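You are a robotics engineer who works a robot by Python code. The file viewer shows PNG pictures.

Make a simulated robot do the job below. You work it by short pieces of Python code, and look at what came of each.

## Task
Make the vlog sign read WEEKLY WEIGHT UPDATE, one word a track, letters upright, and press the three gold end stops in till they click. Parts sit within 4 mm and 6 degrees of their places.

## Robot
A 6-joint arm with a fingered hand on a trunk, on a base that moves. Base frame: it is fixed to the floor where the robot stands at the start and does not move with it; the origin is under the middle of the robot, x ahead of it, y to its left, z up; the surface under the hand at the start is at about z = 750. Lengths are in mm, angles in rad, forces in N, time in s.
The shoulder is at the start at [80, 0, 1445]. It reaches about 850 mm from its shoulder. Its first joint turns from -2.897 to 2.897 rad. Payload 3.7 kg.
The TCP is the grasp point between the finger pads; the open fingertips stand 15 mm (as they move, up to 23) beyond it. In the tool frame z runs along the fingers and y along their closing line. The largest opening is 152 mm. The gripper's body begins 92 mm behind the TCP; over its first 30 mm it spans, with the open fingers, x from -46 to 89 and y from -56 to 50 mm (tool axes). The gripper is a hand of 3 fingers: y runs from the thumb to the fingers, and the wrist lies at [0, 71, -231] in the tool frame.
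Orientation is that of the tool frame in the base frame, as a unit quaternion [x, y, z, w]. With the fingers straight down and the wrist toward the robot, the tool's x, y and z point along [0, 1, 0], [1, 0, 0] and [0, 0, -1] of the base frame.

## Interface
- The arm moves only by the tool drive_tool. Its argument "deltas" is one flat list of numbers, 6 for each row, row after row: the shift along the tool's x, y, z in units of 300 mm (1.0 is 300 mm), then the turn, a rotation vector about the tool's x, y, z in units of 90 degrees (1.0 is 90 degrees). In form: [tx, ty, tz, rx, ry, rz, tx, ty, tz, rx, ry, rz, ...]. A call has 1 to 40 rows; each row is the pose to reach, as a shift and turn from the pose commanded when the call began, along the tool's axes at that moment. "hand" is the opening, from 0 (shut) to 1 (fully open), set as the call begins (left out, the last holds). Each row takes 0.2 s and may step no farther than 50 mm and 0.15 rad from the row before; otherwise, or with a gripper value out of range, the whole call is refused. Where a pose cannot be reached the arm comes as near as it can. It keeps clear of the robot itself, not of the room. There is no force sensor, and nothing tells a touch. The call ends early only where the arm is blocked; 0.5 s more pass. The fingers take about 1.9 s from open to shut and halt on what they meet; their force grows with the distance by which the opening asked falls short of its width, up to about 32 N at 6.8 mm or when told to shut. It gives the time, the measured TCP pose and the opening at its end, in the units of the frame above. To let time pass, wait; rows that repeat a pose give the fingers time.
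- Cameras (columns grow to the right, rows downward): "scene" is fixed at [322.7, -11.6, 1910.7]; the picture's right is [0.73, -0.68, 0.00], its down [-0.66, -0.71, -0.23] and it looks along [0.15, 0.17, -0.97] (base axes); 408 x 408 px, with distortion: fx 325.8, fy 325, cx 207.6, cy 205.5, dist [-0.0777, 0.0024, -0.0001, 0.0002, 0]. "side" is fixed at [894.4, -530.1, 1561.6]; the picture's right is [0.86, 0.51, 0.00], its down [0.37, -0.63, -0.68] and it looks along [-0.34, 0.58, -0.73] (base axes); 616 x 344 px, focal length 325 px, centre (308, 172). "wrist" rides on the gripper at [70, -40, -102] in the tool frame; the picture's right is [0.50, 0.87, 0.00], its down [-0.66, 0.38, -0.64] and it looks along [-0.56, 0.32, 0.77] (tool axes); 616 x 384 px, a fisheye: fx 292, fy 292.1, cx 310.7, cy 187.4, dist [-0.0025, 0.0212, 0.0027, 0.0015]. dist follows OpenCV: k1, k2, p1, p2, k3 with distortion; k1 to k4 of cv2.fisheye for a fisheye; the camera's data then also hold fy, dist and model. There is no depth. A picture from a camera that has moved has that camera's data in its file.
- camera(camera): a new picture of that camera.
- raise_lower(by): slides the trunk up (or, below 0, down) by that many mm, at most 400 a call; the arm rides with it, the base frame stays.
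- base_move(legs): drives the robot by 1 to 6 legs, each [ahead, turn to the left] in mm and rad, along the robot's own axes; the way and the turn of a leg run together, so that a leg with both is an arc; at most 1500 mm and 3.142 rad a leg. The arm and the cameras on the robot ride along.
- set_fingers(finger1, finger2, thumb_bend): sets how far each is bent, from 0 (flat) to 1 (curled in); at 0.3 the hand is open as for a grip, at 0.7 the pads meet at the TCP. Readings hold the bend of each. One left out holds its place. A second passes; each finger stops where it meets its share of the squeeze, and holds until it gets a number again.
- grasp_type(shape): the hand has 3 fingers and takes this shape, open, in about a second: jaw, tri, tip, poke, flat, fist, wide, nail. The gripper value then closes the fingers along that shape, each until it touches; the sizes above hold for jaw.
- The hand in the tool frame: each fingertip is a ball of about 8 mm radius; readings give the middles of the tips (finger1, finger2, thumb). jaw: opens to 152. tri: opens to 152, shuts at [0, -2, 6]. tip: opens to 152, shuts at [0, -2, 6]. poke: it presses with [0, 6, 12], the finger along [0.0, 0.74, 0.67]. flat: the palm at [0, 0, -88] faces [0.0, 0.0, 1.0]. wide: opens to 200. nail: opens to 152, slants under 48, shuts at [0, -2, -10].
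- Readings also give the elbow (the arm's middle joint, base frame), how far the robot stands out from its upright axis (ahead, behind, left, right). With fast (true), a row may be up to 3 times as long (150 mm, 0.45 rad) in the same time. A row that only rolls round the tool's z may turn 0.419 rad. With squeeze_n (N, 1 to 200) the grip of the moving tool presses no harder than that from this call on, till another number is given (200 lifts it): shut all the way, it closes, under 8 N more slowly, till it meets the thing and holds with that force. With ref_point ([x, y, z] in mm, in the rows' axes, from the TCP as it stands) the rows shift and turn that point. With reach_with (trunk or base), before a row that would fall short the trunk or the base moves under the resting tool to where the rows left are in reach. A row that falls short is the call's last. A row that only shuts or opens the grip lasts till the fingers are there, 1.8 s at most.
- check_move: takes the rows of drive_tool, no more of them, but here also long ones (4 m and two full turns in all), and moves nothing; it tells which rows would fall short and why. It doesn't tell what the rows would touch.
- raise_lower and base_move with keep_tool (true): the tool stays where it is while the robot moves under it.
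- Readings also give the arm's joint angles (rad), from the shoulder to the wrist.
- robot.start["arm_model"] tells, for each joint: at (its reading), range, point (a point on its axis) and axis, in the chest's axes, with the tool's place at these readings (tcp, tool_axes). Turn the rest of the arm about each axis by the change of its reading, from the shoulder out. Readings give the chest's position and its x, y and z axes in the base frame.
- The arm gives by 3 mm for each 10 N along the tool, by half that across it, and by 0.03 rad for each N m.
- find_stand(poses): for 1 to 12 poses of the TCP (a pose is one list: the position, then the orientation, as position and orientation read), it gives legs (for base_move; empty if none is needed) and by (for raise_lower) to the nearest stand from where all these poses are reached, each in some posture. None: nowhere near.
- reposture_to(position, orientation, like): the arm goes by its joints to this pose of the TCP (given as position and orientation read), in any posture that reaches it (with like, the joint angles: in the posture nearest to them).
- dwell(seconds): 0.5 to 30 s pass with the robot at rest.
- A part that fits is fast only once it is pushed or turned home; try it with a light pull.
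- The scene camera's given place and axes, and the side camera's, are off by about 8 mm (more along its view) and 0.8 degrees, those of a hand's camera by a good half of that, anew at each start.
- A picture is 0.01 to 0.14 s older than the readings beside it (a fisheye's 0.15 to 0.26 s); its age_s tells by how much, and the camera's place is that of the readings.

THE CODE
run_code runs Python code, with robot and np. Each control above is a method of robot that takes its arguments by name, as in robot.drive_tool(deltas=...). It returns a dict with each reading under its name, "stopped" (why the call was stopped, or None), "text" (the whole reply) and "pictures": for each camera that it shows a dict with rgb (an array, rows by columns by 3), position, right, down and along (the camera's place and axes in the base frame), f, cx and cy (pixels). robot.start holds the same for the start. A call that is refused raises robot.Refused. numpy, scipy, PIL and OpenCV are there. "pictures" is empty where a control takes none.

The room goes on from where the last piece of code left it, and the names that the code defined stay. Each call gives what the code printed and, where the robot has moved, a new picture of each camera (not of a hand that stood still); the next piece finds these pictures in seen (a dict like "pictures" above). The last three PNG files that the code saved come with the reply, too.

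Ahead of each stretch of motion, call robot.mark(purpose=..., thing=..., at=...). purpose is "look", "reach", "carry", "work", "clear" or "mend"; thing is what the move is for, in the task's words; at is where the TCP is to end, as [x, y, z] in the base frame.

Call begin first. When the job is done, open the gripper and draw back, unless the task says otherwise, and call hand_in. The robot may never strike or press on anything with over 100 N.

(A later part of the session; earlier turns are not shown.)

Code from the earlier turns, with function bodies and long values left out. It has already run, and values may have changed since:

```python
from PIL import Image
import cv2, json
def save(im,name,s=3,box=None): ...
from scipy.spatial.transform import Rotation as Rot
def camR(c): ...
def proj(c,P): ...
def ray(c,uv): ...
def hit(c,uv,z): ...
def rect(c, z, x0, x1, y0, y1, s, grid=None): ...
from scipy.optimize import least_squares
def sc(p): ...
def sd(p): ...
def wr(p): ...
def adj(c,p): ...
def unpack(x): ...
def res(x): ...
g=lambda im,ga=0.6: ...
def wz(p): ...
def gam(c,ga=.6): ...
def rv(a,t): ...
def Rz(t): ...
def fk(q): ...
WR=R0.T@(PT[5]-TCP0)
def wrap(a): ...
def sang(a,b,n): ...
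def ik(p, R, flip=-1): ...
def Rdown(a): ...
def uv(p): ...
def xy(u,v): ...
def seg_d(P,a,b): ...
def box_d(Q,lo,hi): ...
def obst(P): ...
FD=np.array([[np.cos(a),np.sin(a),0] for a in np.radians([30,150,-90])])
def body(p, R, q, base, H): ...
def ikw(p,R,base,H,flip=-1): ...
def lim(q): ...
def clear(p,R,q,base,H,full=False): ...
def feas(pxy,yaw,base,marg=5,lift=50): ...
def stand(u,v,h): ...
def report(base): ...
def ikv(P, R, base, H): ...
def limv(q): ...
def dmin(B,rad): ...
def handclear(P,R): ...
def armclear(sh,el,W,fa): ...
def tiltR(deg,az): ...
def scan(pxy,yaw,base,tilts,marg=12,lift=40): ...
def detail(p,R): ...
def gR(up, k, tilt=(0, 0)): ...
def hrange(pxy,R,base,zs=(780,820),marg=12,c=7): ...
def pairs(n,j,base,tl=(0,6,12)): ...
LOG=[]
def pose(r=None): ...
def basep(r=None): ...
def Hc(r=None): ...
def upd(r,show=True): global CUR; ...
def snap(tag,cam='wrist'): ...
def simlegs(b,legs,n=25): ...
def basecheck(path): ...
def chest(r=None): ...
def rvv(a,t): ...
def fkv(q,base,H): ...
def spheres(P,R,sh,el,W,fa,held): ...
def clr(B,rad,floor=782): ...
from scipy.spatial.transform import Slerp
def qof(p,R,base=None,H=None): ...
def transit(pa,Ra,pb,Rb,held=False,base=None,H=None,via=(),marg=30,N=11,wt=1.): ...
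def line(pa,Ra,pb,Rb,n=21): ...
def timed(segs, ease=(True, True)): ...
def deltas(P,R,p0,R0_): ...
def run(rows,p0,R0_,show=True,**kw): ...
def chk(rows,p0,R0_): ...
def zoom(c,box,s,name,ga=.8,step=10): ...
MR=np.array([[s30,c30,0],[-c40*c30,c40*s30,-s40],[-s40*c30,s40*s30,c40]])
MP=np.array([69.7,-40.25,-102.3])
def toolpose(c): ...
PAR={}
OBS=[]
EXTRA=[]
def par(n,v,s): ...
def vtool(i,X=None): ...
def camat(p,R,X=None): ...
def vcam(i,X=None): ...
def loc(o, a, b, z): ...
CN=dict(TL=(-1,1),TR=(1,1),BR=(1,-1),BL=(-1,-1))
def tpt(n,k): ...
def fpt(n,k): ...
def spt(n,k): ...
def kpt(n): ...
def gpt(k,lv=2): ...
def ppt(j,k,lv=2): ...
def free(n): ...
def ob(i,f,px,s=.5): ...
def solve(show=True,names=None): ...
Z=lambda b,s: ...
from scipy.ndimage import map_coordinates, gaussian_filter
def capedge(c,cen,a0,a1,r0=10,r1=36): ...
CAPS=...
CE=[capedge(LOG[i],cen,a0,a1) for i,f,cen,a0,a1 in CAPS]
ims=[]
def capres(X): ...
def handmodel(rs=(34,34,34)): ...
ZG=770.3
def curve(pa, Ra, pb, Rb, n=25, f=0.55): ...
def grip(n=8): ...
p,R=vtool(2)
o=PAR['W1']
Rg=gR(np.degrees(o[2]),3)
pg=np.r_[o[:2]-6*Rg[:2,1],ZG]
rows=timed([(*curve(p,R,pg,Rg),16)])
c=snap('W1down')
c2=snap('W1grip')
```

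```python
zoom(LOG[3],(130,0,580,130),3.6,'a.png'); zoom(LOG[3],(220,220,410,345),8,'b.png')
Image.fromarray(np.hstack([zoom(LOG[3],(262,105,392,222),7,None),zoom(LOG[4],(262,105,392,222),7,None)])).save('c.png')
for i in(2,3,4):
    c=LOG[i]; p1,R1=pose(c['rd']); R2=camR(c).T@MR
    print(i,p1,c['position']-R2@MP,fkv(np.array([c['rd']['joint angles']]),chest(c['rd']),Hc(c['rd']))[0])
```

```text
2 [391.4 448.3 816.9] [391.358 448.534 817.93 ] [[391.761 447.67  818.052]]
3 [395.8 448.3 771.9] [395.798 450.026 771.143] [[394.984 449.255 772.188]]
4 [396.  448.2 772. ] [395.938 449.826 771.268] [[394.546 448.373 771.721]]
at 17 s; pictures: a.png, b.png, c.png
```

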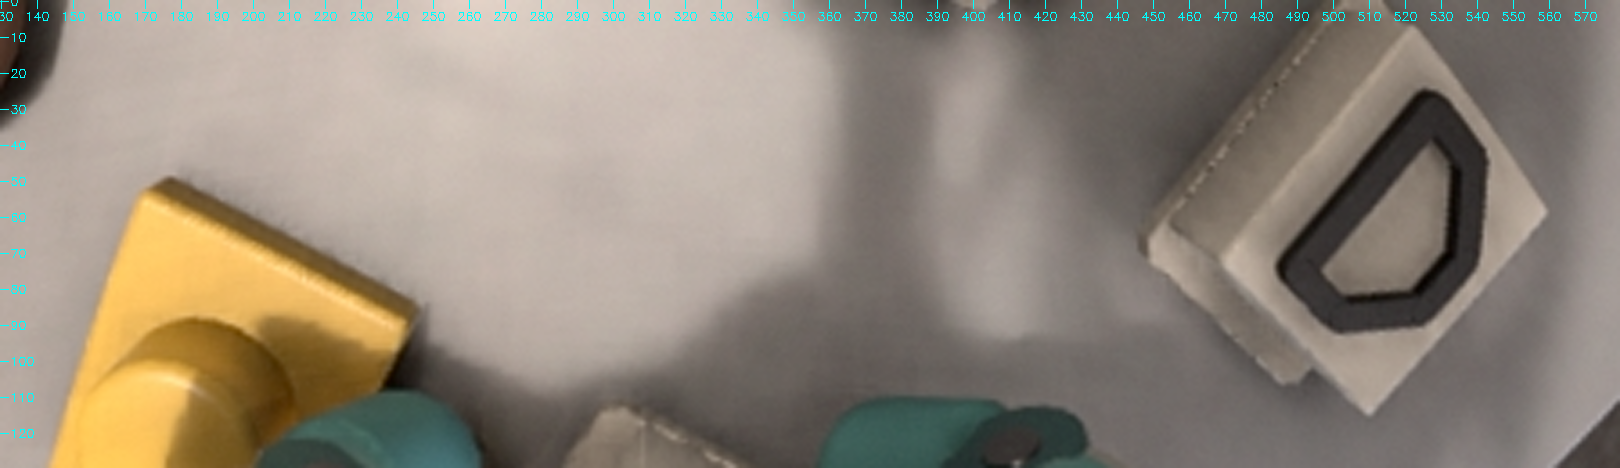

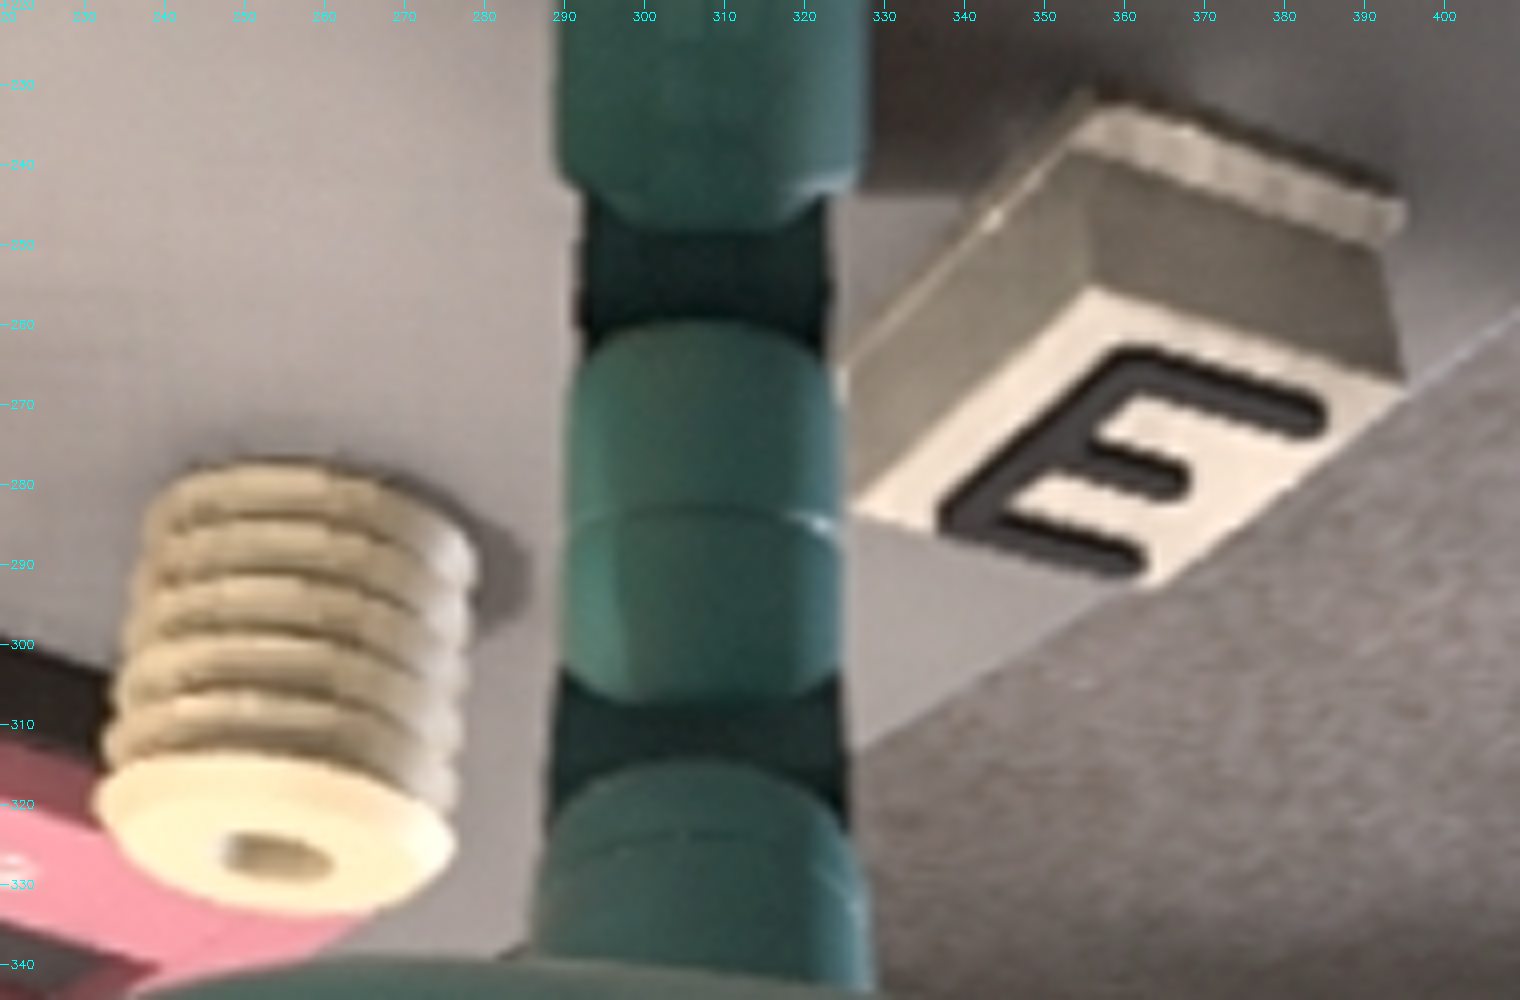

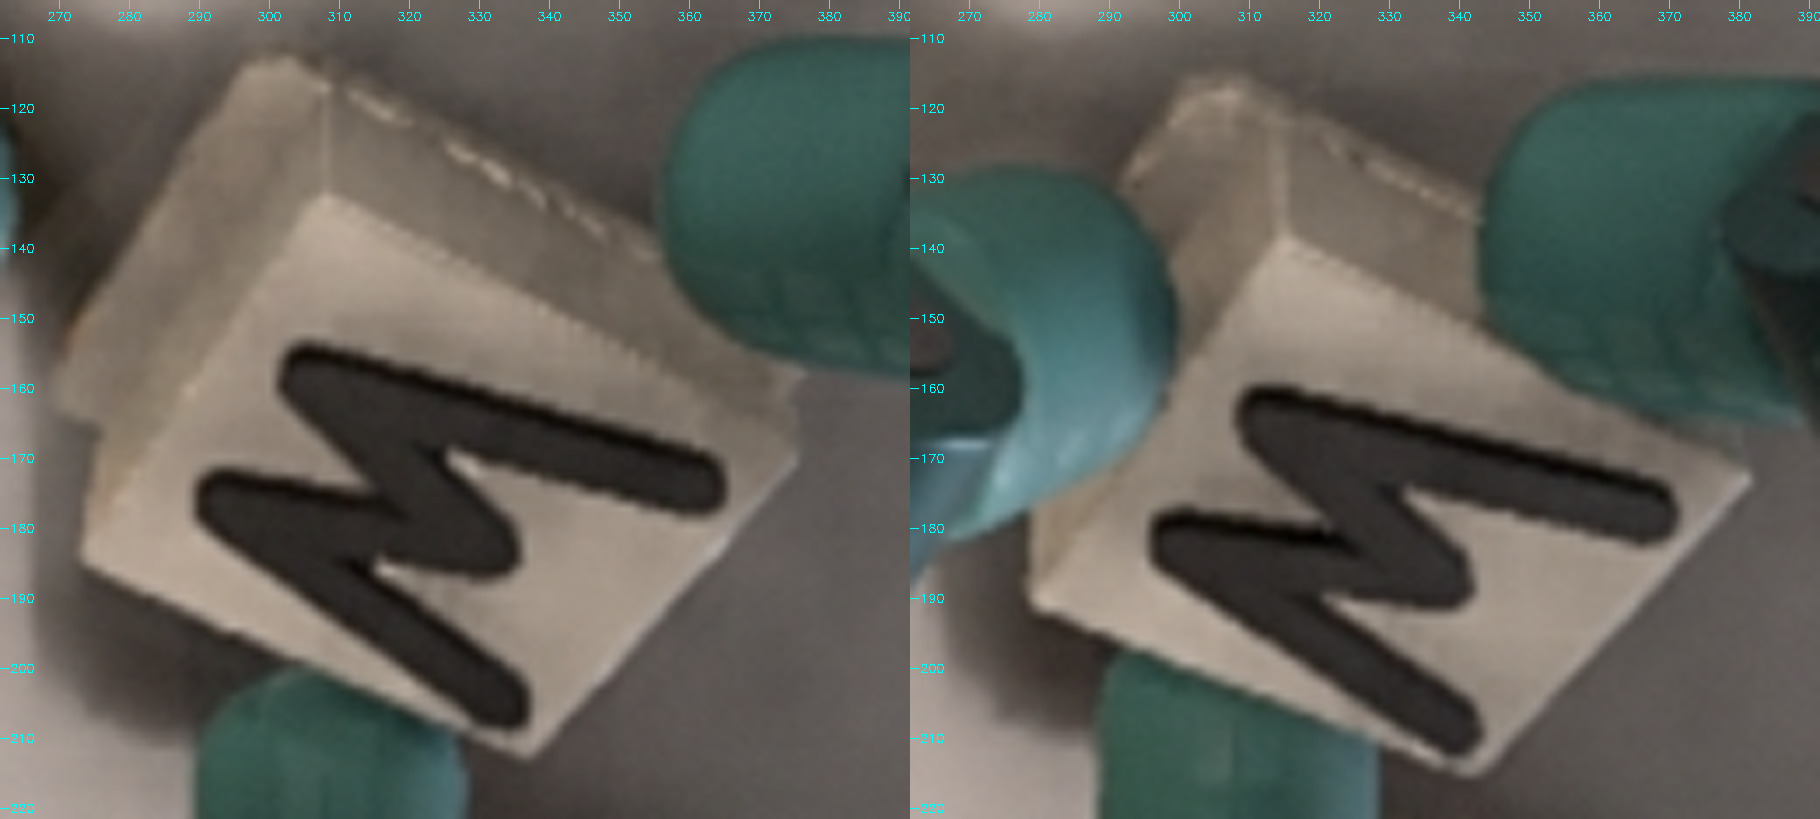

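```python
z=Z((130,0),3.6)
for f,q in[(tpt('D','TL'),(1412,24)),(tpt('D','TR'),(1549,211)),(tpt('D','BR'),(1370,417)),(tpt('D','BL'),(1221,260)),(fpt('D','BL'),(1168,222)),(spt('S1','BR'),(143,193)),(spt('S1','BL'),(411,325))]: ob(3,f,z(*q))
z=Z((220,220),8)
for f,q in[(tpt('E1','TL'),(1093,284)),(tpt('E1','TR'),(1413,391)),(tpt('E1','BR'),(1152,593)),(tpt('E1','BL'),(852,509)),(fpt('E1','TL'),(1073,148)),(fpt('E1','TR'),(1377,250)),(free('c1'),(278,858))]: ob(3,f,z(*q))
z=Z((262,105),7)
for f,q in[(tpt('W1','BL'),(328,192)),(tpt('W1','TL'),(803,447)),(tpt('W1','TR'),(530,760)),(tpt('W1','BR'),(76,560)),(fpt('W1','BL'),(326,90))]: ob(3,f,z(*q))
solve(); print(vtool(3)[0]-vtool(2)[0],pg-p)
def tilecorners(): 
    w,l,h=PAR['tile'][:3]; return {k:np.array([CN[k][0]*w/2,CN[k][1]*l/2,h]) for k in CN}
def Rk(k): # tile axes (right, up, normal) in the tool frame
    return gR(90,k).T
def inhand(px,k,x0=None):
    c=camat(np.zeros(3),np.eye(3)); tc=tilecorners(); M=np.array([tc[n] if isinstance(n,str) else n for n,_ in px]); Q=np.array([q for _,q in px])
    def f(x): return np.r_[(proj(c,M@(Rot.from_rotvec(x[3:]).as_matrix()@Rk(k)).T+x[:3])-Q).ravel()/.4,x[3:]/.2]
    o=least_squares(f,np.r_[0,7,20,0,0,0]); print('in hand: bottom centre',o.x[:3],'rot deg',np.degrees(o.x[3:]),'rms',np.sqrt(np.mean(o.fun**2))*.4); return o.x
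tc=tilecorners()
inhand([('BL',z(328,192)),('TL',z(803,447)),('TR',z(530,760)),('BR',z(76,560)),(tc['BL']*[1,1,0]+[0,0,PAR['tile'][4]],z(326,90))],3)
inhand([('BL',z(1286-910,235)),('TL',z(1755-910,478)),('TR',z(1475-910,780)),('BR',z(1024-910,605)),(tc['BL']*[1,1,0]+[0,0,PAR['tile'][4]],z(1276-910,118))],3)
```

```text
rms 0.7053494023146518
mount [ 0.462  0.693 -4.603  0.006 -0.003 -0.011] +- [0.623 0.348 0.624 0.002 0.002 0.001]
zt [750.439] +- [1.173]
tile [33.796 37.737 18.209 46.     3.268] +- [0.169 0.173 0.874 3.    0.896]
stop [38.945 47.262  5.609 20.608] +- [0.36  0.47  0.994 1.1  ]
sign [564.512 555.405   3.334] +- [1.257 0.931 0.003]
sdim [270.134 219.057  12.499  19.541] +- [1.276 1.973 0.962 0.802]
trk [ 11.885  40.831  48.786  57.201  40.     38.715 258.968] +- [0.68  1.172 1.192 0.738 3.    1.237 1.235]
W1 [393.211 456.545   1.811] +- [0.588 0.473 0.005]
D [290.003 471.452   3.372] +- [0.532 0.474 0.004]
E1 [435.517 537.343   3.428] +- [0.636 0.557 0.007]
A [301.887 398.216   1.684] +- [0.669 0.649 0.015]
S1 [417.426 388.811   0.209] +- [0.81  0.552 0.006]
c1 [524.449 513.872 787.972] +- [1.193 0.802 0.996]
g1 [476.679 398.466 788.931] +- [7.066 3.04  6.61 ]
b4 [401.671 319.584 785.62 ] +- [1.441 1.409 2.297]
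v0 [-0.04   0.021 -0.213 -0.     0.001  0.001] +- [0.431 0.446 0.477 0.001 0.001 0.001]
v1 [-0.014 -0.018 -0.077 -0.     0.001  0.001] +- [0.439 0.453 0.451 0.001 0.001 0.001]
v2 [ 0.736  0.885  0.73   0.003 -0.001 -0.004] +- [0.444 0.55  0.424 0.002 0.001 0.002]
cap [10.472 10.737  7.948 10.885  2.765  2.828] +- [0.204 0.269 0.777 2.065 0.505 0.531]
v3 [-0.761 -1.043 -0.324 -0.001  0.001  0.001] +- [0.449 0.558 0.407 0.002 0.001 0.001]
[  2.801  -1.178 -47.01 ] [  2.803   1.716 -47.589]
in hand: bottom centre [-1.018  8.809 21.393] rot deg [ 0.271 -1.361  0.332] rms 0.2485651165796815
in hand: bottom centre [-0.013 10.749 18.655] rot deg [ 3.376 -0.414  0.674] rms 0.25481635746368386
at 17 s; pictures: none, as the robot has not moved
```

```python
IH=np.array([-0.01,10.7,18.9,*np.radians([3.3,-.4,.6])])
def pocket(j,da=0.):
    t=PAR['trk']; return loc(PAR['sign'],-t[0]-t[4]/2+da,-t[1]-t[2]/2-j*t[3],PAR['zt'][0]+PAR['sdim'][3])
def tileR(a): return np.array([[np.sin(a),np.cos(a),0],[-np.cos(a),np.sin(a),0],[0,0,1.]])
def toolfor(pb,a,ih,k):
    # tool pose that puts the held part's bottom centre at pb, flat, its up along a
    R=tileR(a)@(Rot.from_rotvec(ih[3:]).as_matrix()@Rk(k)).T; return pb-R@ih[:3],R
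ph,Rh=toolfor(pocket(0)+[0,0,12],PAR['sign'][2],IH,3); print(ph)
for H in(1300,1325,1345,1360): print(H,qof(ph,Rh,H=H),qof(ph-[0,0,17],Rh,H=H))
p,R=vtool(3); dH=-115
p1=p+[0,0,32]
Pt,Rt=transit(p1,R,ph-[0,0,dH],Rh,held=True)
rows=timed([(*line(p,R,p1,R),20),(Pt,Rt,46)]); chk(rows,p,R)
```

```text
[646.141 539.087 800.232]
1300 [-0.436  0.721  0.     0.861 -0.368 -1.046 -2.506] [-0.436  0.736  0.     0.767 -0.387 -0.972 -2.471]
1325 [-0.436  0.746  0.     0.714 -0.398 -0.933 -2.452] [-0.436  0.783  0.     0.573 -0.433 -0.837 -2.397]
1345 [-0.436  0.793  0.     0.54  -0.442 -0.817 -2.384] None
1360 None None
transit: clearance [  0.  21.  36.  40.  45.  54.  67.  77.  92. 101. 112.] min 0 max tilt 3 z [803. 839. 859. 876. 895. 915.] q6 -0.72>-2.44 lim 0.13
15 rows; every row is in reach
fingertips at the last pose, as now bent (base frame): [[636.0, 515.0, 911.0], [627.0, 560.0, 910.0], [657.0, 543.0, 911.0]]
at 17 s; pictures: scene, wrist, side
```

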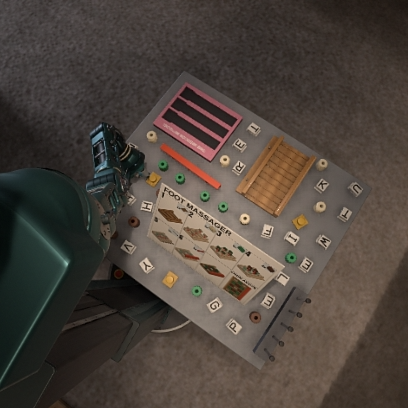

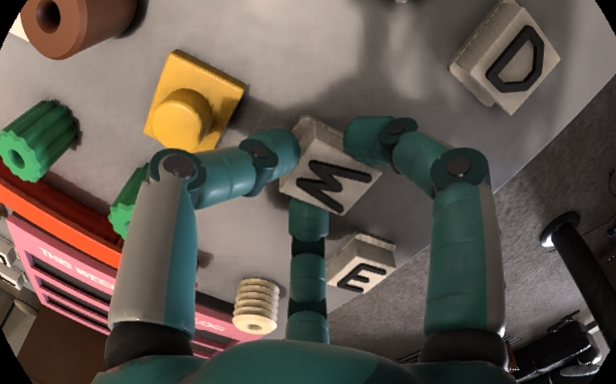

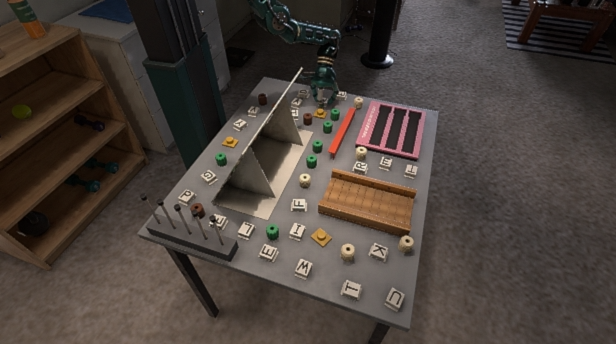

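```python
dH=-130
def clrat(p,R,H=None,base=None,held=False):
    base=chest() if base is None else base; H=Hc() if H is None else H
    q=qof(p,R,base,H); B,rad=spheres(*fkv(q[None],base,H),held); c=clr(B,rad,0)[0]; n=len(c)-13; return 'hand %.0f arm %.0f'%(c[:n].min(),c[n:].min()),q
print(clrat(ph-[0,0,17],Rh,1315.),clrat(ph-[-9,45,17],Rh,1315.))
Pt,Rt=transit(p1,R,ph-[0,0,dH],Rh,held=True)
rows=timed([(*line(p,R,p1,R),20),(Pt,Rt,46)])
robot.mark(purpose='carry',thing='letter W',at=[float(x) for x in ph-[0,0,17]])
r=run(rows,p,R); print(r['fingertips'],ph-[0,0,dH]); c=snap('W1high'); save(c['rgb'],'a.png',2.5)
```

```text
('hand 84 arm 54', array([-0.436,  0.758,  0.   ,  0.662, -0.41 , -0.897, -2.432])) ('hand 79 arm 10', array([-0.356,  0.637,  0.   ,  0.901, -0.332, -0.977, -2.577]))
transit: clearance [  0.  21.  37.  42.  49.  60.  74.  87. 103. 115. 127.] min 0 max tilt 3 z [803. 840. 863. 885. 907. 930.] q6 -0.72>-2.47 lim 0.13
t 20.7 stop None p [645.7 541.2 931.4] yaw 191.76 tilt 2.99 grip 27.6 H 1445.5 q [-0.44   0.73   0.     0.787 -0.386 -0.983 -2.477]
[[22.7, 12.7, 5.6], [-23.0, 13.2, 6.1], [0.0, -14.3, 5.2]] [646.141 539.087 930.232]
at 21 s; pictures: scene, wrist, side, a.png
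```

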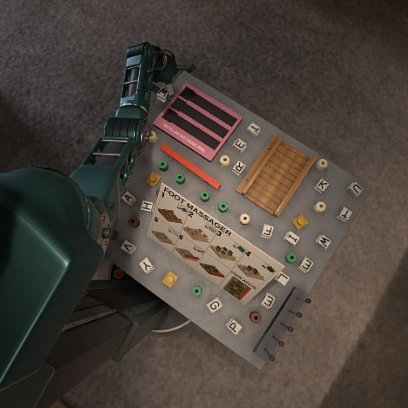

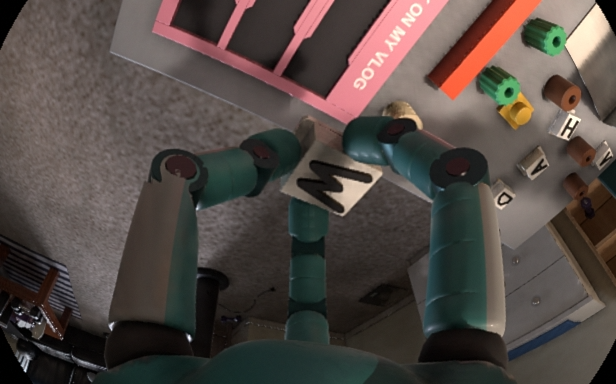

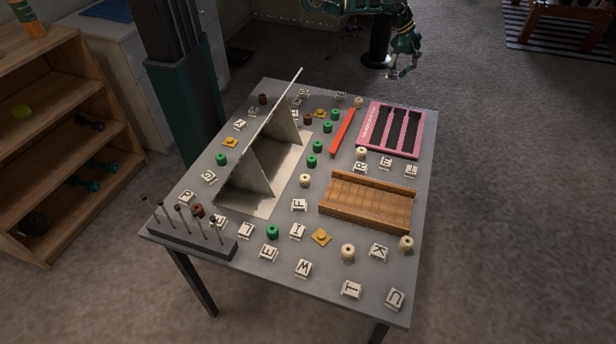

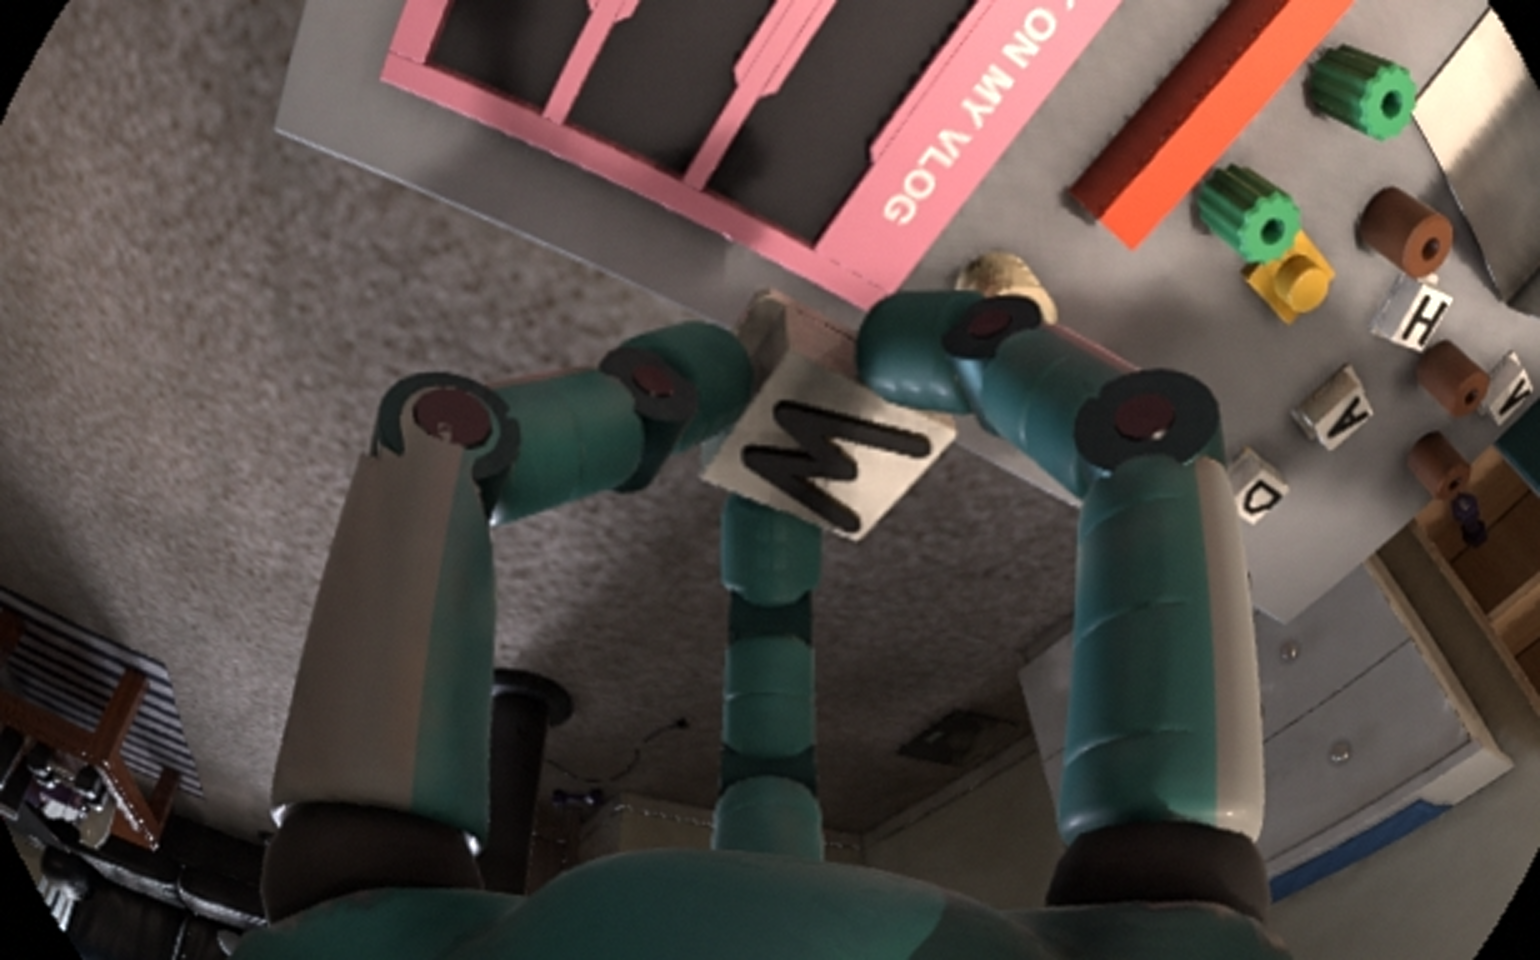

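```python
r=upd(robot.raise_lower(by=-124)); print(r['fingertips']); c=snap('W1pock')
zoom(c,(120,0,480,225),4.5,'a.png'); zoom(LOG[-2],(100,0,460,225),4.5,'b.png'); zoom(LOG[-2],(420,0,616,225),6,'c.png')
```

```text
t 22.8 stop None p [645.2 540.6 806.5] yaw 191.76 tilt 2.99 grip 27.7 H 1320.8 q [-0.442  0.73   0.     0.787 -0.387 -0.983 -2.473]
[[22.7, 12.7, 5.6], [-23.0, 13.2, 6.1], [0.0, -14.3, 5.2]]
at 23 s; pictures: scene, wrist, side, a.png, b.png, c.png
```

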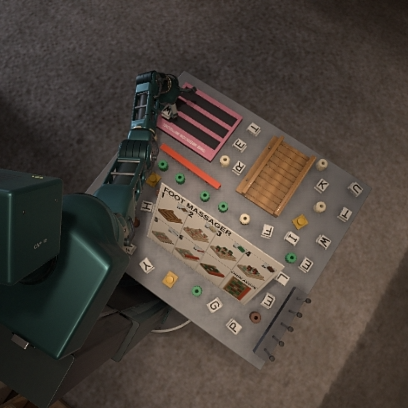

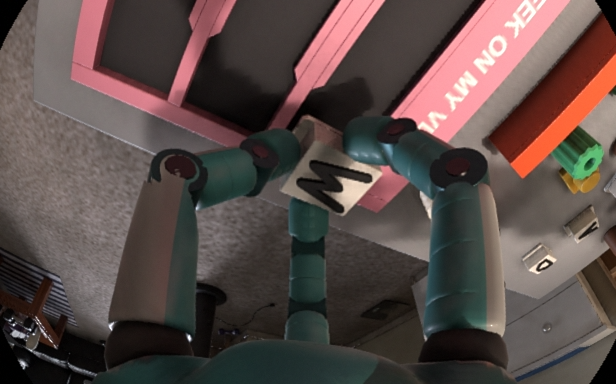

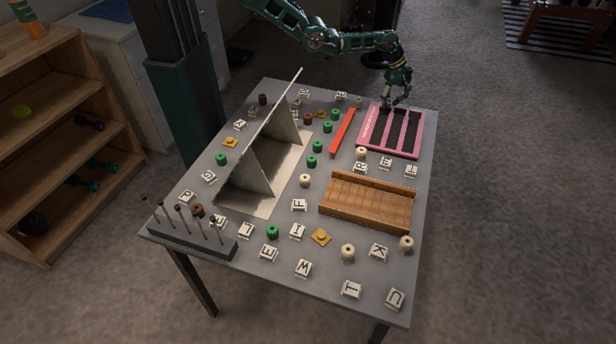

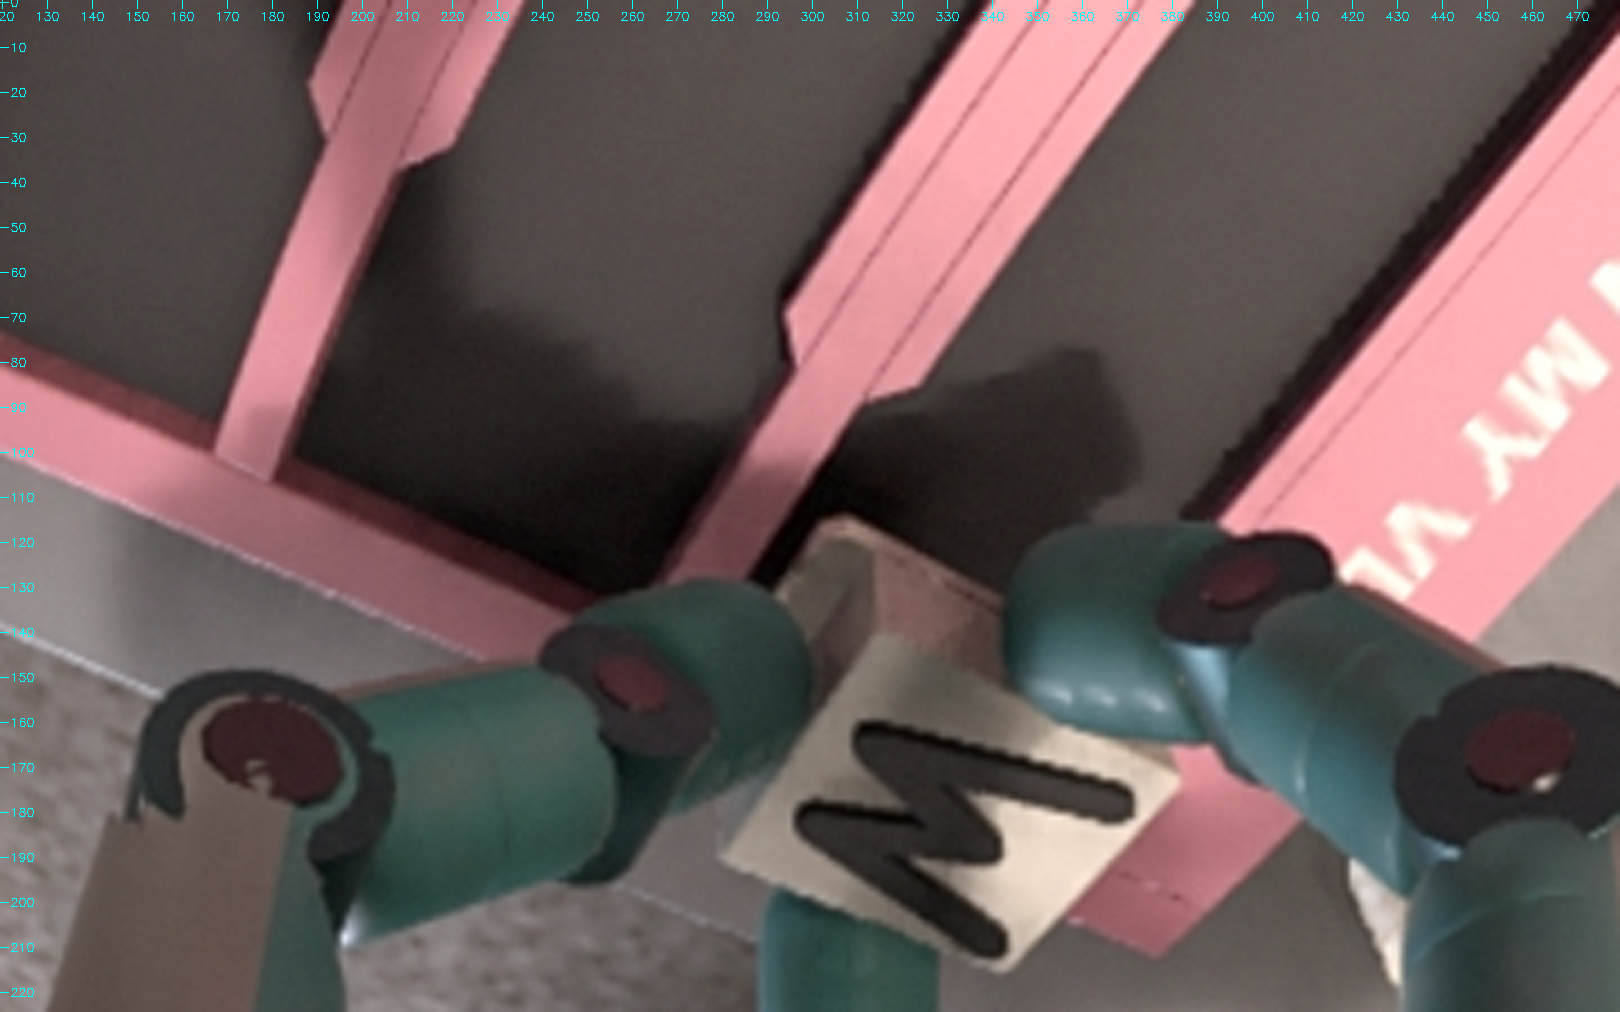

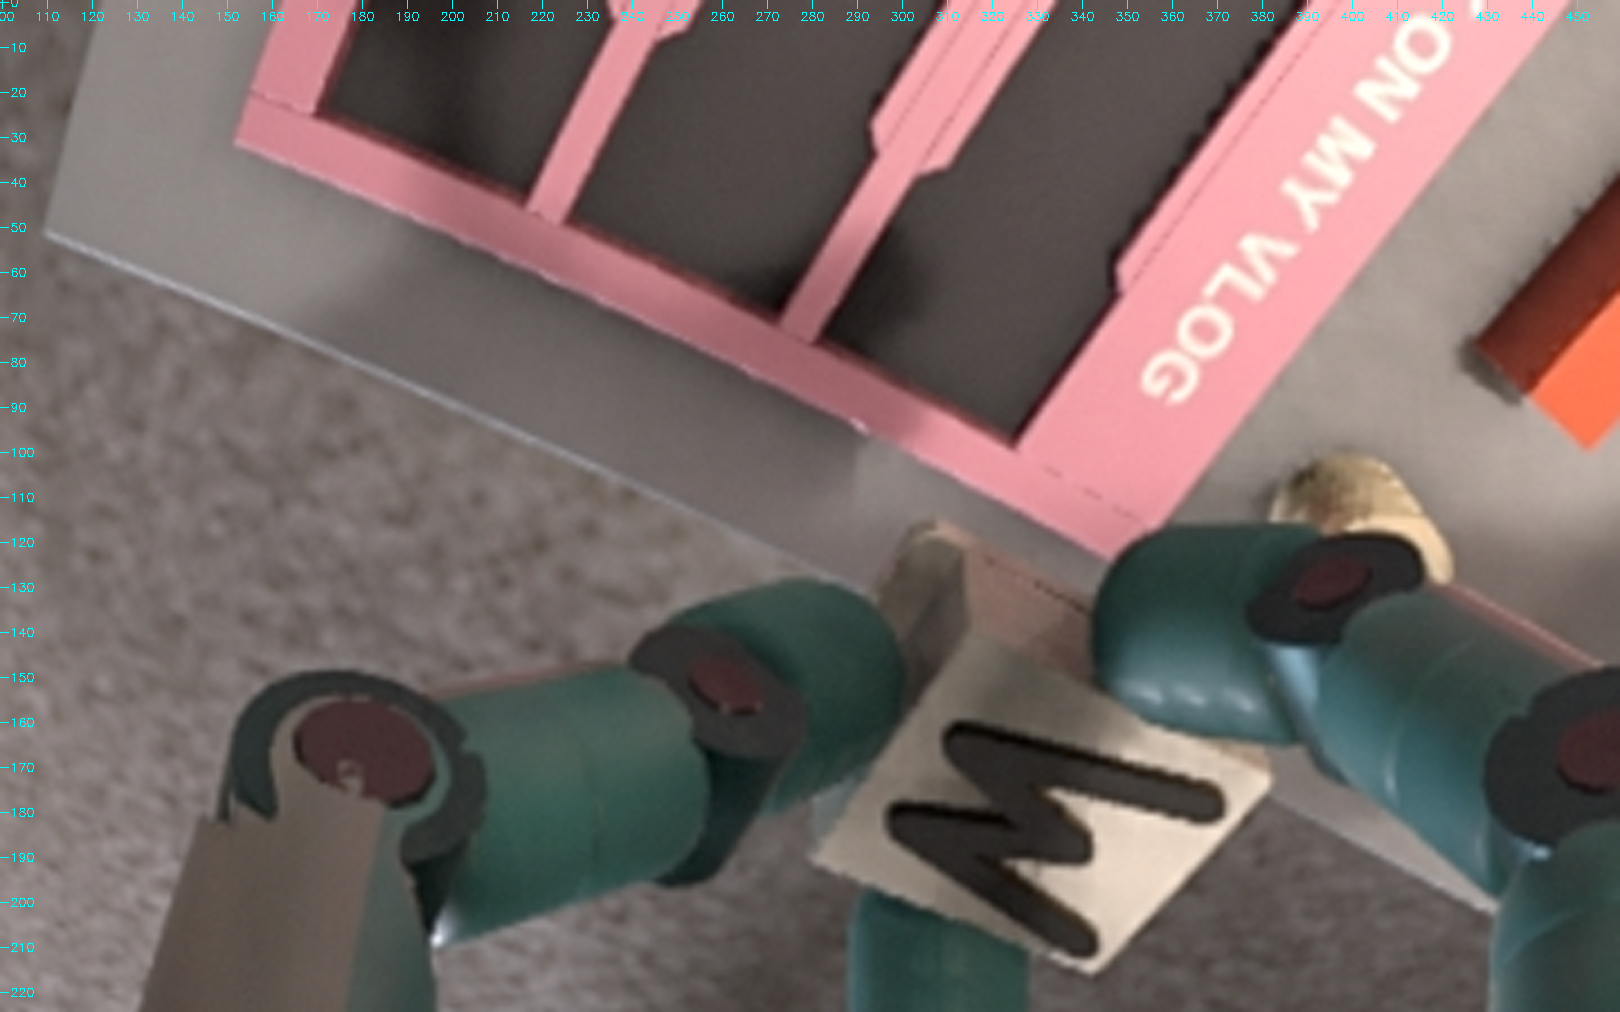

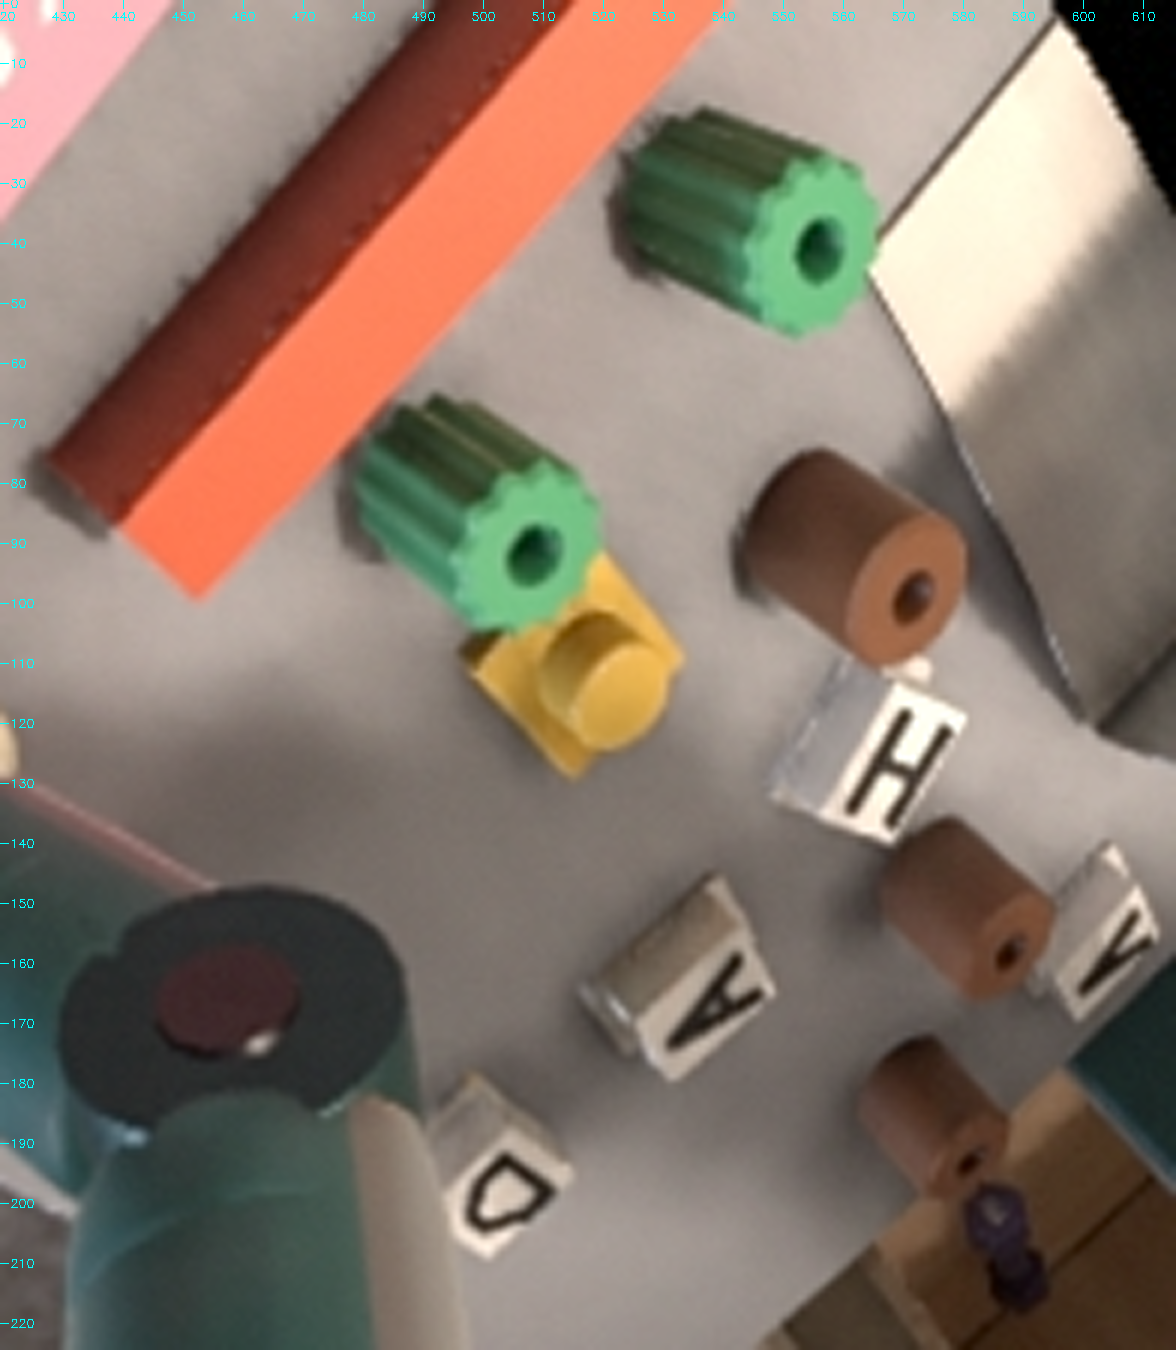

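```python
par('cham',[5.],[2.])
def cpt(j,sg,end):
    def f(X):
        t=X['trk']; b=-t[1]-t[2]/2-j*t[3]
        return loc(X['sign'],-t[0]-t[4]-end*X['cham'][0],b+sg*(t[5] if end else t[2])/2,X['zt'][0]+X['sdim'][3])
    return f
z=Z((100,0),4.5)
for f,q in[(gpt('BR'),(234,146)),(ppt(2,'BR'),(316,117)),(ppt(2,'TR'),(526,207)),(ppt(1,'BR'),(563,223)),(ppt(1,'TR'),(777,322)),(ppt(0,'BR'),(812,343)),(ppt(0,'TR'),(1015,450)),
 (cpt(0,1,0),(1122,295)),(cpt(0,1,1),(1118,268)),(cpt(0,-1,0),(917,178)),(cpt(0,-1,1),(950,168)),(cpt(1,1,0),(877,157)),(cpt(1,1,1),(872,124)),(cpt(1,-1,0),(655,42)),(cpt(1,-1,1),(688,30))]: ob(5,f,z(*q))
z=Z((420,0),6)
for f,q in[(free('g1'),(535,554)),(free('b4'),(914,596)),(kpt('S1'),(608,692)),(spt('S1','BL'),(574,781)),(spt('S1','BR'),(686,658)),(tpt('A','TR'),(671,1083)),(tpt('A','BR'),(777,992))]: ob(5,f,z(*q))
z=Z((120,0),4.5)
for f,q in[(gpt('TR'),(1157,958)),(ppt(2,'TR'),(215,455)),(ppt(1,'BR'),(271,483)),(cpt(2,1,0),(327,141)),(cpt(2,1,1),(308,85)),(cpt(1,-1,0),(400,168)),(cpt(1,-1,1),(452,146)),(cpt(1,1,0),(797,370)),(cpt(1,1,1),(784,313)),(cpt(0,-1,0),(863,405)),(cpt(0,-1,1),(922,384))]: ob(6,f,z(*q))
ob(6,gpt('BR'),wr((178,199)),1); ob(6,ppt(2,'BR'),wr((235,173)),1)
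solve()
def outline(X):
    t=X['trk']; W,Hh=X['sdim'][:2]; ch=X['cham'][0]; polys=[np.array([[0,0],[0,-Hh],[-W,-Hh],[-W,0]])]
    for j in range(3):
        b=-t[1]-t[2]/2-j*t[3]; h=[(-t[0],t[2]/2),(-t[0]-t[4],t[2]/2),(-t[0]-t[4]-ch,t[5]/2),(-t[6],t[5]/2)]
        polys.append(np.array([(a,b+d) for a,d in h]+[(a,b-d) for a,d in h[::-1]]))
    A=np.vstack(polys); B=np.vstack([np.roll(p,-1,0) for p in polys]); return A,B  # pink lies to the right of A->B
def s2w(ab,X,z=None):
    o=X['sign']; return np.c_[o[0]+ab[:,0]*np.sin(o[2])+ab[:,1]*np.cos(o[2]),o[1]-ab[:,0]*np.cos(o[2])+ab[:,1]*np.sin(o[2]),np.full(len(ab),X['zt'][0]+X['sdim'][3] if z is None else z)]
def w2s(P):
    o=PAR['sign']; d=np.asarray(P)[...,:2]-o[:2]; return np.stack([d@[np.sin(o[2]),-np.cos(o[2])],d@[np.cos(o[2]),np.sin(o[2])]],-1)
def signedges(i,rad=3.,c=None):
    c=c or vcam(i); A,B=outline(PAR); e=[];s=[]
    for k in range(len(A)):
        L=np.linalg.norm(B[k]-A[k]); n=max(2,int(L/3)); m=min(.35,2/L); e+=[k]*n; s+=list(np.linspace(m,1-m,n))
    e=np.array(e); s=np.array(s); ab=A[e]+(B-A)[e]*s[:,None]; d=(B-A)[e]; d/=np.linalg.norm(d,axis=1)[:,None]; inn=np.c_[d[:,1],-d[:,0]]
    P=s2w(ab,PAR); q=proj(c,P); tq=proj(c,s2w(ab+d*.5,PAR))-q; tq/=np.linalg.norm(tq,axis=1)[:,None]; nq=np.c_[tq[:,1],-tq[:,0]]
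    iq=proj(c,s2w(ab+inn,PAR))-q; nq*=np.sign((nq*iq).sum(1))[:,None]; sc_=np.abs((nq*iq).sum(1))
    ok=(q[:,0]>8)&(q[:,0]<607)&(q[:,1]>6)&(q[:,1]<377)&(sc_>.55)&(np.hypot(q[:,0]-310,q[:,1]-187)<325)
    im=c['rgb'].astype(float); t=np.arange(-rad-2.5,rad+2.51,.25); XY=q[:,None]+nq[:,None]*t[None,:,None]
    V=np.stack([map_coordinates(gaussian_filter(im[...,k],.5),[XY[...,1],XY[...,0]],order=1,mode='nearest') for k in range(3)],-1)
    sig=np.where((e<4)[:,None],V[...,0]-V[...,1],V[...,0]); G=np.gradient(sig,axis=1)*4; G=gaussian_filter(G,(0,1.5)); G[:,:10]=0; G[:,-10:]=0
    k=G.argmax(1); r=np.arange(len(k)); ok&=(k>10)&(k<len(t)-11); k=np.clip(k,10,len(t)-11)
    vi=V[r,k+9]; vo=V[r,k-9]; gm=G[r,k]; off=t[k]+.25*.5*(G[r,k-1]-G[r,k+1])/(G[r,k-1]-2*gm+G[r,k+1]-1e-9)
    ok&=(vi[:,0]>1.22*vi[:,1])&(vi[:,2]>.98*vi[:,1])&(vi[:,0]>70)&(gm>np.where(e<4,8,.09*vi[:,0]))&(vo[:,0]>.93*vo[:,1])&((e<4)|(vo[:,1]<.7*vi[:,1]))
    return dict(i=i,e=e[ok],s=s[ok],q=(q+nq*off[:,None])[ok],n=nq[ok])
def sres(E,X,c=None):
    A,B=outline(X); ab=A[E['e']]+(B-A)[E['e']]*E['s'][:,None]
    return ((proj(c or vcam(E['i'],X),s2w(ab,X))-E['q'])*E['n']).sum(1)
SE={}
for it in range(2):
    for i in(2,3,5,6): SE[i]=signedges(i)
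    EXTRA[:]=[capres,lambda X:np.concatenate([sres(E,X)/.8 for E in SE.values()])]
    solve(it==1)
for i,E in SE.items(): print(i,len(E['e']),np.std(sres(E,PAR)))
def drawpoly(im,c,P,box,s,col=(255,255,0),closed=True):
    P=np.asarray(P,float); Q=np.vstack([np.linspace(a,b,12) for a,b in zip(P,np.roll(P,-1,0))][:None if closed else -1]); q=(proj(c,Q)-box[:2]+.5)*s
    cv2.polylines(im,[np.round(q*16).astype(np.int32)],False,col,1,cv2.LINE_AA,4)
def showsign(i,box=(0,0,616,384),s=2.6,name='a.png'):
    c=vcam(i); im=zoom(c,box,s,None,step=50); A,B=outline(PAR)
    for a,b in zip(s2w(A,PAR),s2w(B,PAR)): drawpoly(im,c,[a,b],np.array(box),s,closed=False)
    if i in SE:
        for x,y in SE[i]['q']: cv2.circle(im,(int((x-box[0]+.5)*s),int((y-box[1]+.5)*s)),2,(0,0,255),-1)
    if name: Image.fromarray(im).save(name)
    return im
showsign(6,(60,0,560,230),3.3); showsign(5,(100,0,460,140),4.5,'b.png')
```

```text
rms 1.7301750242497178
  outlier 5 [520.833 114.833] [1.76  0.786]
  outlier 5 [531.333 180.   ] [-5.511 -6.74 ]
  outlier 5 [549.    164.833] [-4.937 -7.953]
mount [ 0.783  0.571 -4.896  0.007 -0.003 -0.011] +- [0.569 0.311 0.614 0.001 0.001 0.001]
zt [750.621] +- [0.982]
tile [33.757 37.714 19.005 46.     3.998] +- [0.161 0.164 0.788 3.    0.819]
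stop [39.275 47.899  4.584 18.656] +- [0.321 0.44  0.829 0.971]
sign [565.056 556.675   3.336] +- [0.694 0.517 0.002]
sdim [271.609 219.976  12.834  20.186] +- [0.89  0.909 0.967 0.764]
trk [ 12.552  39.175  49.484  58.115  41.932  40.449 259.798] +- [0.326 0.513 0.259 0.233 0.252 0.274 0.848]
W1 [392.804 456.876   1.811] +- [0.463 0.367 0.004]
D [289.638 471.735   3.373] +- [0.476 0.396 0.004]
E1 [435.075 537.664   3.429] +- [0.483 0.414 0.006]
A [300.879 398.848   1.681] +- [0.625 0.6   0.015]
S1 [418.276 388.955   0.207] +- [0.565 0.457 0.006]
c1 [524.194 514.363 788.798] +- [1.068 0.691 0.931]
g1 [479.367 397.832 786.533] +- [0.849 0.685 1.018]
b4 [401.527 319.822 786.191] +- [0.656 0.709 0.936]
v0 [-0.059 -0.065 -0.095  0.     0.     0.001] +- [0.427 0.444 0.463 0.001 0.001 0.001]
v1 [-0.093 -0.098  0.111  0.     0.     0.002] +- [0.431 0.451 0.45  0.001 0.001 0.001]
v2 [ 0.626  1.476  1.386  0.003 -0.001 -0.003] +- [0.391 0.393 0.436 0.002 0.001 0.001]
cap [10.522 10.823  8.153 10.895  3.07   2.85 ] +- [0.204 0.269 0.773 2.072 0.471 0.536]
v3 [-0.857 -0.464  0.327 -0.001  0.001  0.001] +- [0.397 0.38  0.4   0.002 0.001 0.001]
cham [5.071] +- [0.179]
v5 [-0.986 -0.68  -0.966 -0.    -0.002 -0.001] +- [0.688 0.428 0.585 0.001 0.002 0.001]
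v6 [ 2.117  0.263 -0.496  0.    -0.     0.001] +- [0.706 0.385 0.457 0.001 0.001 0.001]
rms 1.8658276299924386
  outlier 5 [520.833 114.833] [1.926 0.631]
  outlier 5 [531.333 180.   ] [-5.613 -7.621]
  outlier 5 [549.    164.833] [-5.066 -8.804]
rms 1.863434350997029
  outlier 5 [520.833 114.833] [1.922 0.632]
  outlier 5 [531.333 180.   ] [-5.615 -7.602]
  outlier 5 [549.    164.833] [-5.066 -8.786]
mount [ 1.136  0.28  -4.742  0.005 -0.005 -0.011] +- [0.543 0.282 0.604 0.001 0.001 0.001]
zt [751.092] +- [0.946]
tile [33.739 37.676 18.857 46.     3.896] +- [0.16  0.163 0.765 3.    0.796]
stop [39.044 47.791  5.121 19.161] +- [0.317 0.437 0.792 0.937]
sign [565.394 555.861   3.336] +- [0.555 0.434 0.002]
sdim [271.81  219.547  12.942  20.861] +- [0.709 0.656 1.032 0.761]
trk [ 11.856  38.983  49.666  57.901  41.942  40.743 259.298] +- [0.095 0.162 0.172 0.176 0.187 0.15  0.699]
W1 [392.795 456.698   1.811] +- [0.441 0.359 0.004]
D [289.782 471.525   3.373] +- [0.462 0.386 0.004]
E1 [435.11  537.534   3.428] +- [0.458 0.4   0.006]
A [300.967 398.661   1.68 ] +- [0.616 0.592 0.015]
S1 [417.849 388.956   0.205] +- [0.531 0.452 0.006]
c1 [524.262 514.236 789.152] +- [1.043 0.681 0.892]
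g1 [479.008 397.961 787.394] +- [0.82  0.682 0.984]
b4 [401.01  320.164 787.152] +- [0.632 0.692 0.884]
v0 [-0.085 -0.06  -0.215  0.     0.001  0.001] +- [0.424 0.442 0.47  0.001 0.001 0.001]
v1 [-0.219 -0.091 -0.025  0.     0.001  0.001] +- [0.436 0.447 0.445 0.001 0.001 0.001]
v2 [ 0.658  1.449  1.502  0.002 -0.002 -0.004] +- [0.374 0.38  0.413 0.001 0.001 0.001]
cap [10.542 10.828  8.179 10.479  3.216  2.858] +- [0.2   0.266 0.761 1.999 0.458 0.543]
v3 [-0.614 -0.388  0.325 -0.001  0.003  0.001] +- [0.37  0.364 0.383 0.001 0.002 0.001]
cham [5.06] +- [0.172]
v5 [-0.909 -0.827 -0.641 -0.    -0.    -0.003] +- [0.628 0.433 0.467 0.001 0.001 0.001]
v6 [ 1.815  0.275 -0.41   0.002 -0.     0.003] +- [0.634 0.382 0.361 0.001 0.001 0.002]
2 122 0.1330982533623176
3 14 0.5340800066691351
5 292 0.1732054654325046
6 257 0.15014617942094993
at 23 s; pictures: a.png, b.png
```

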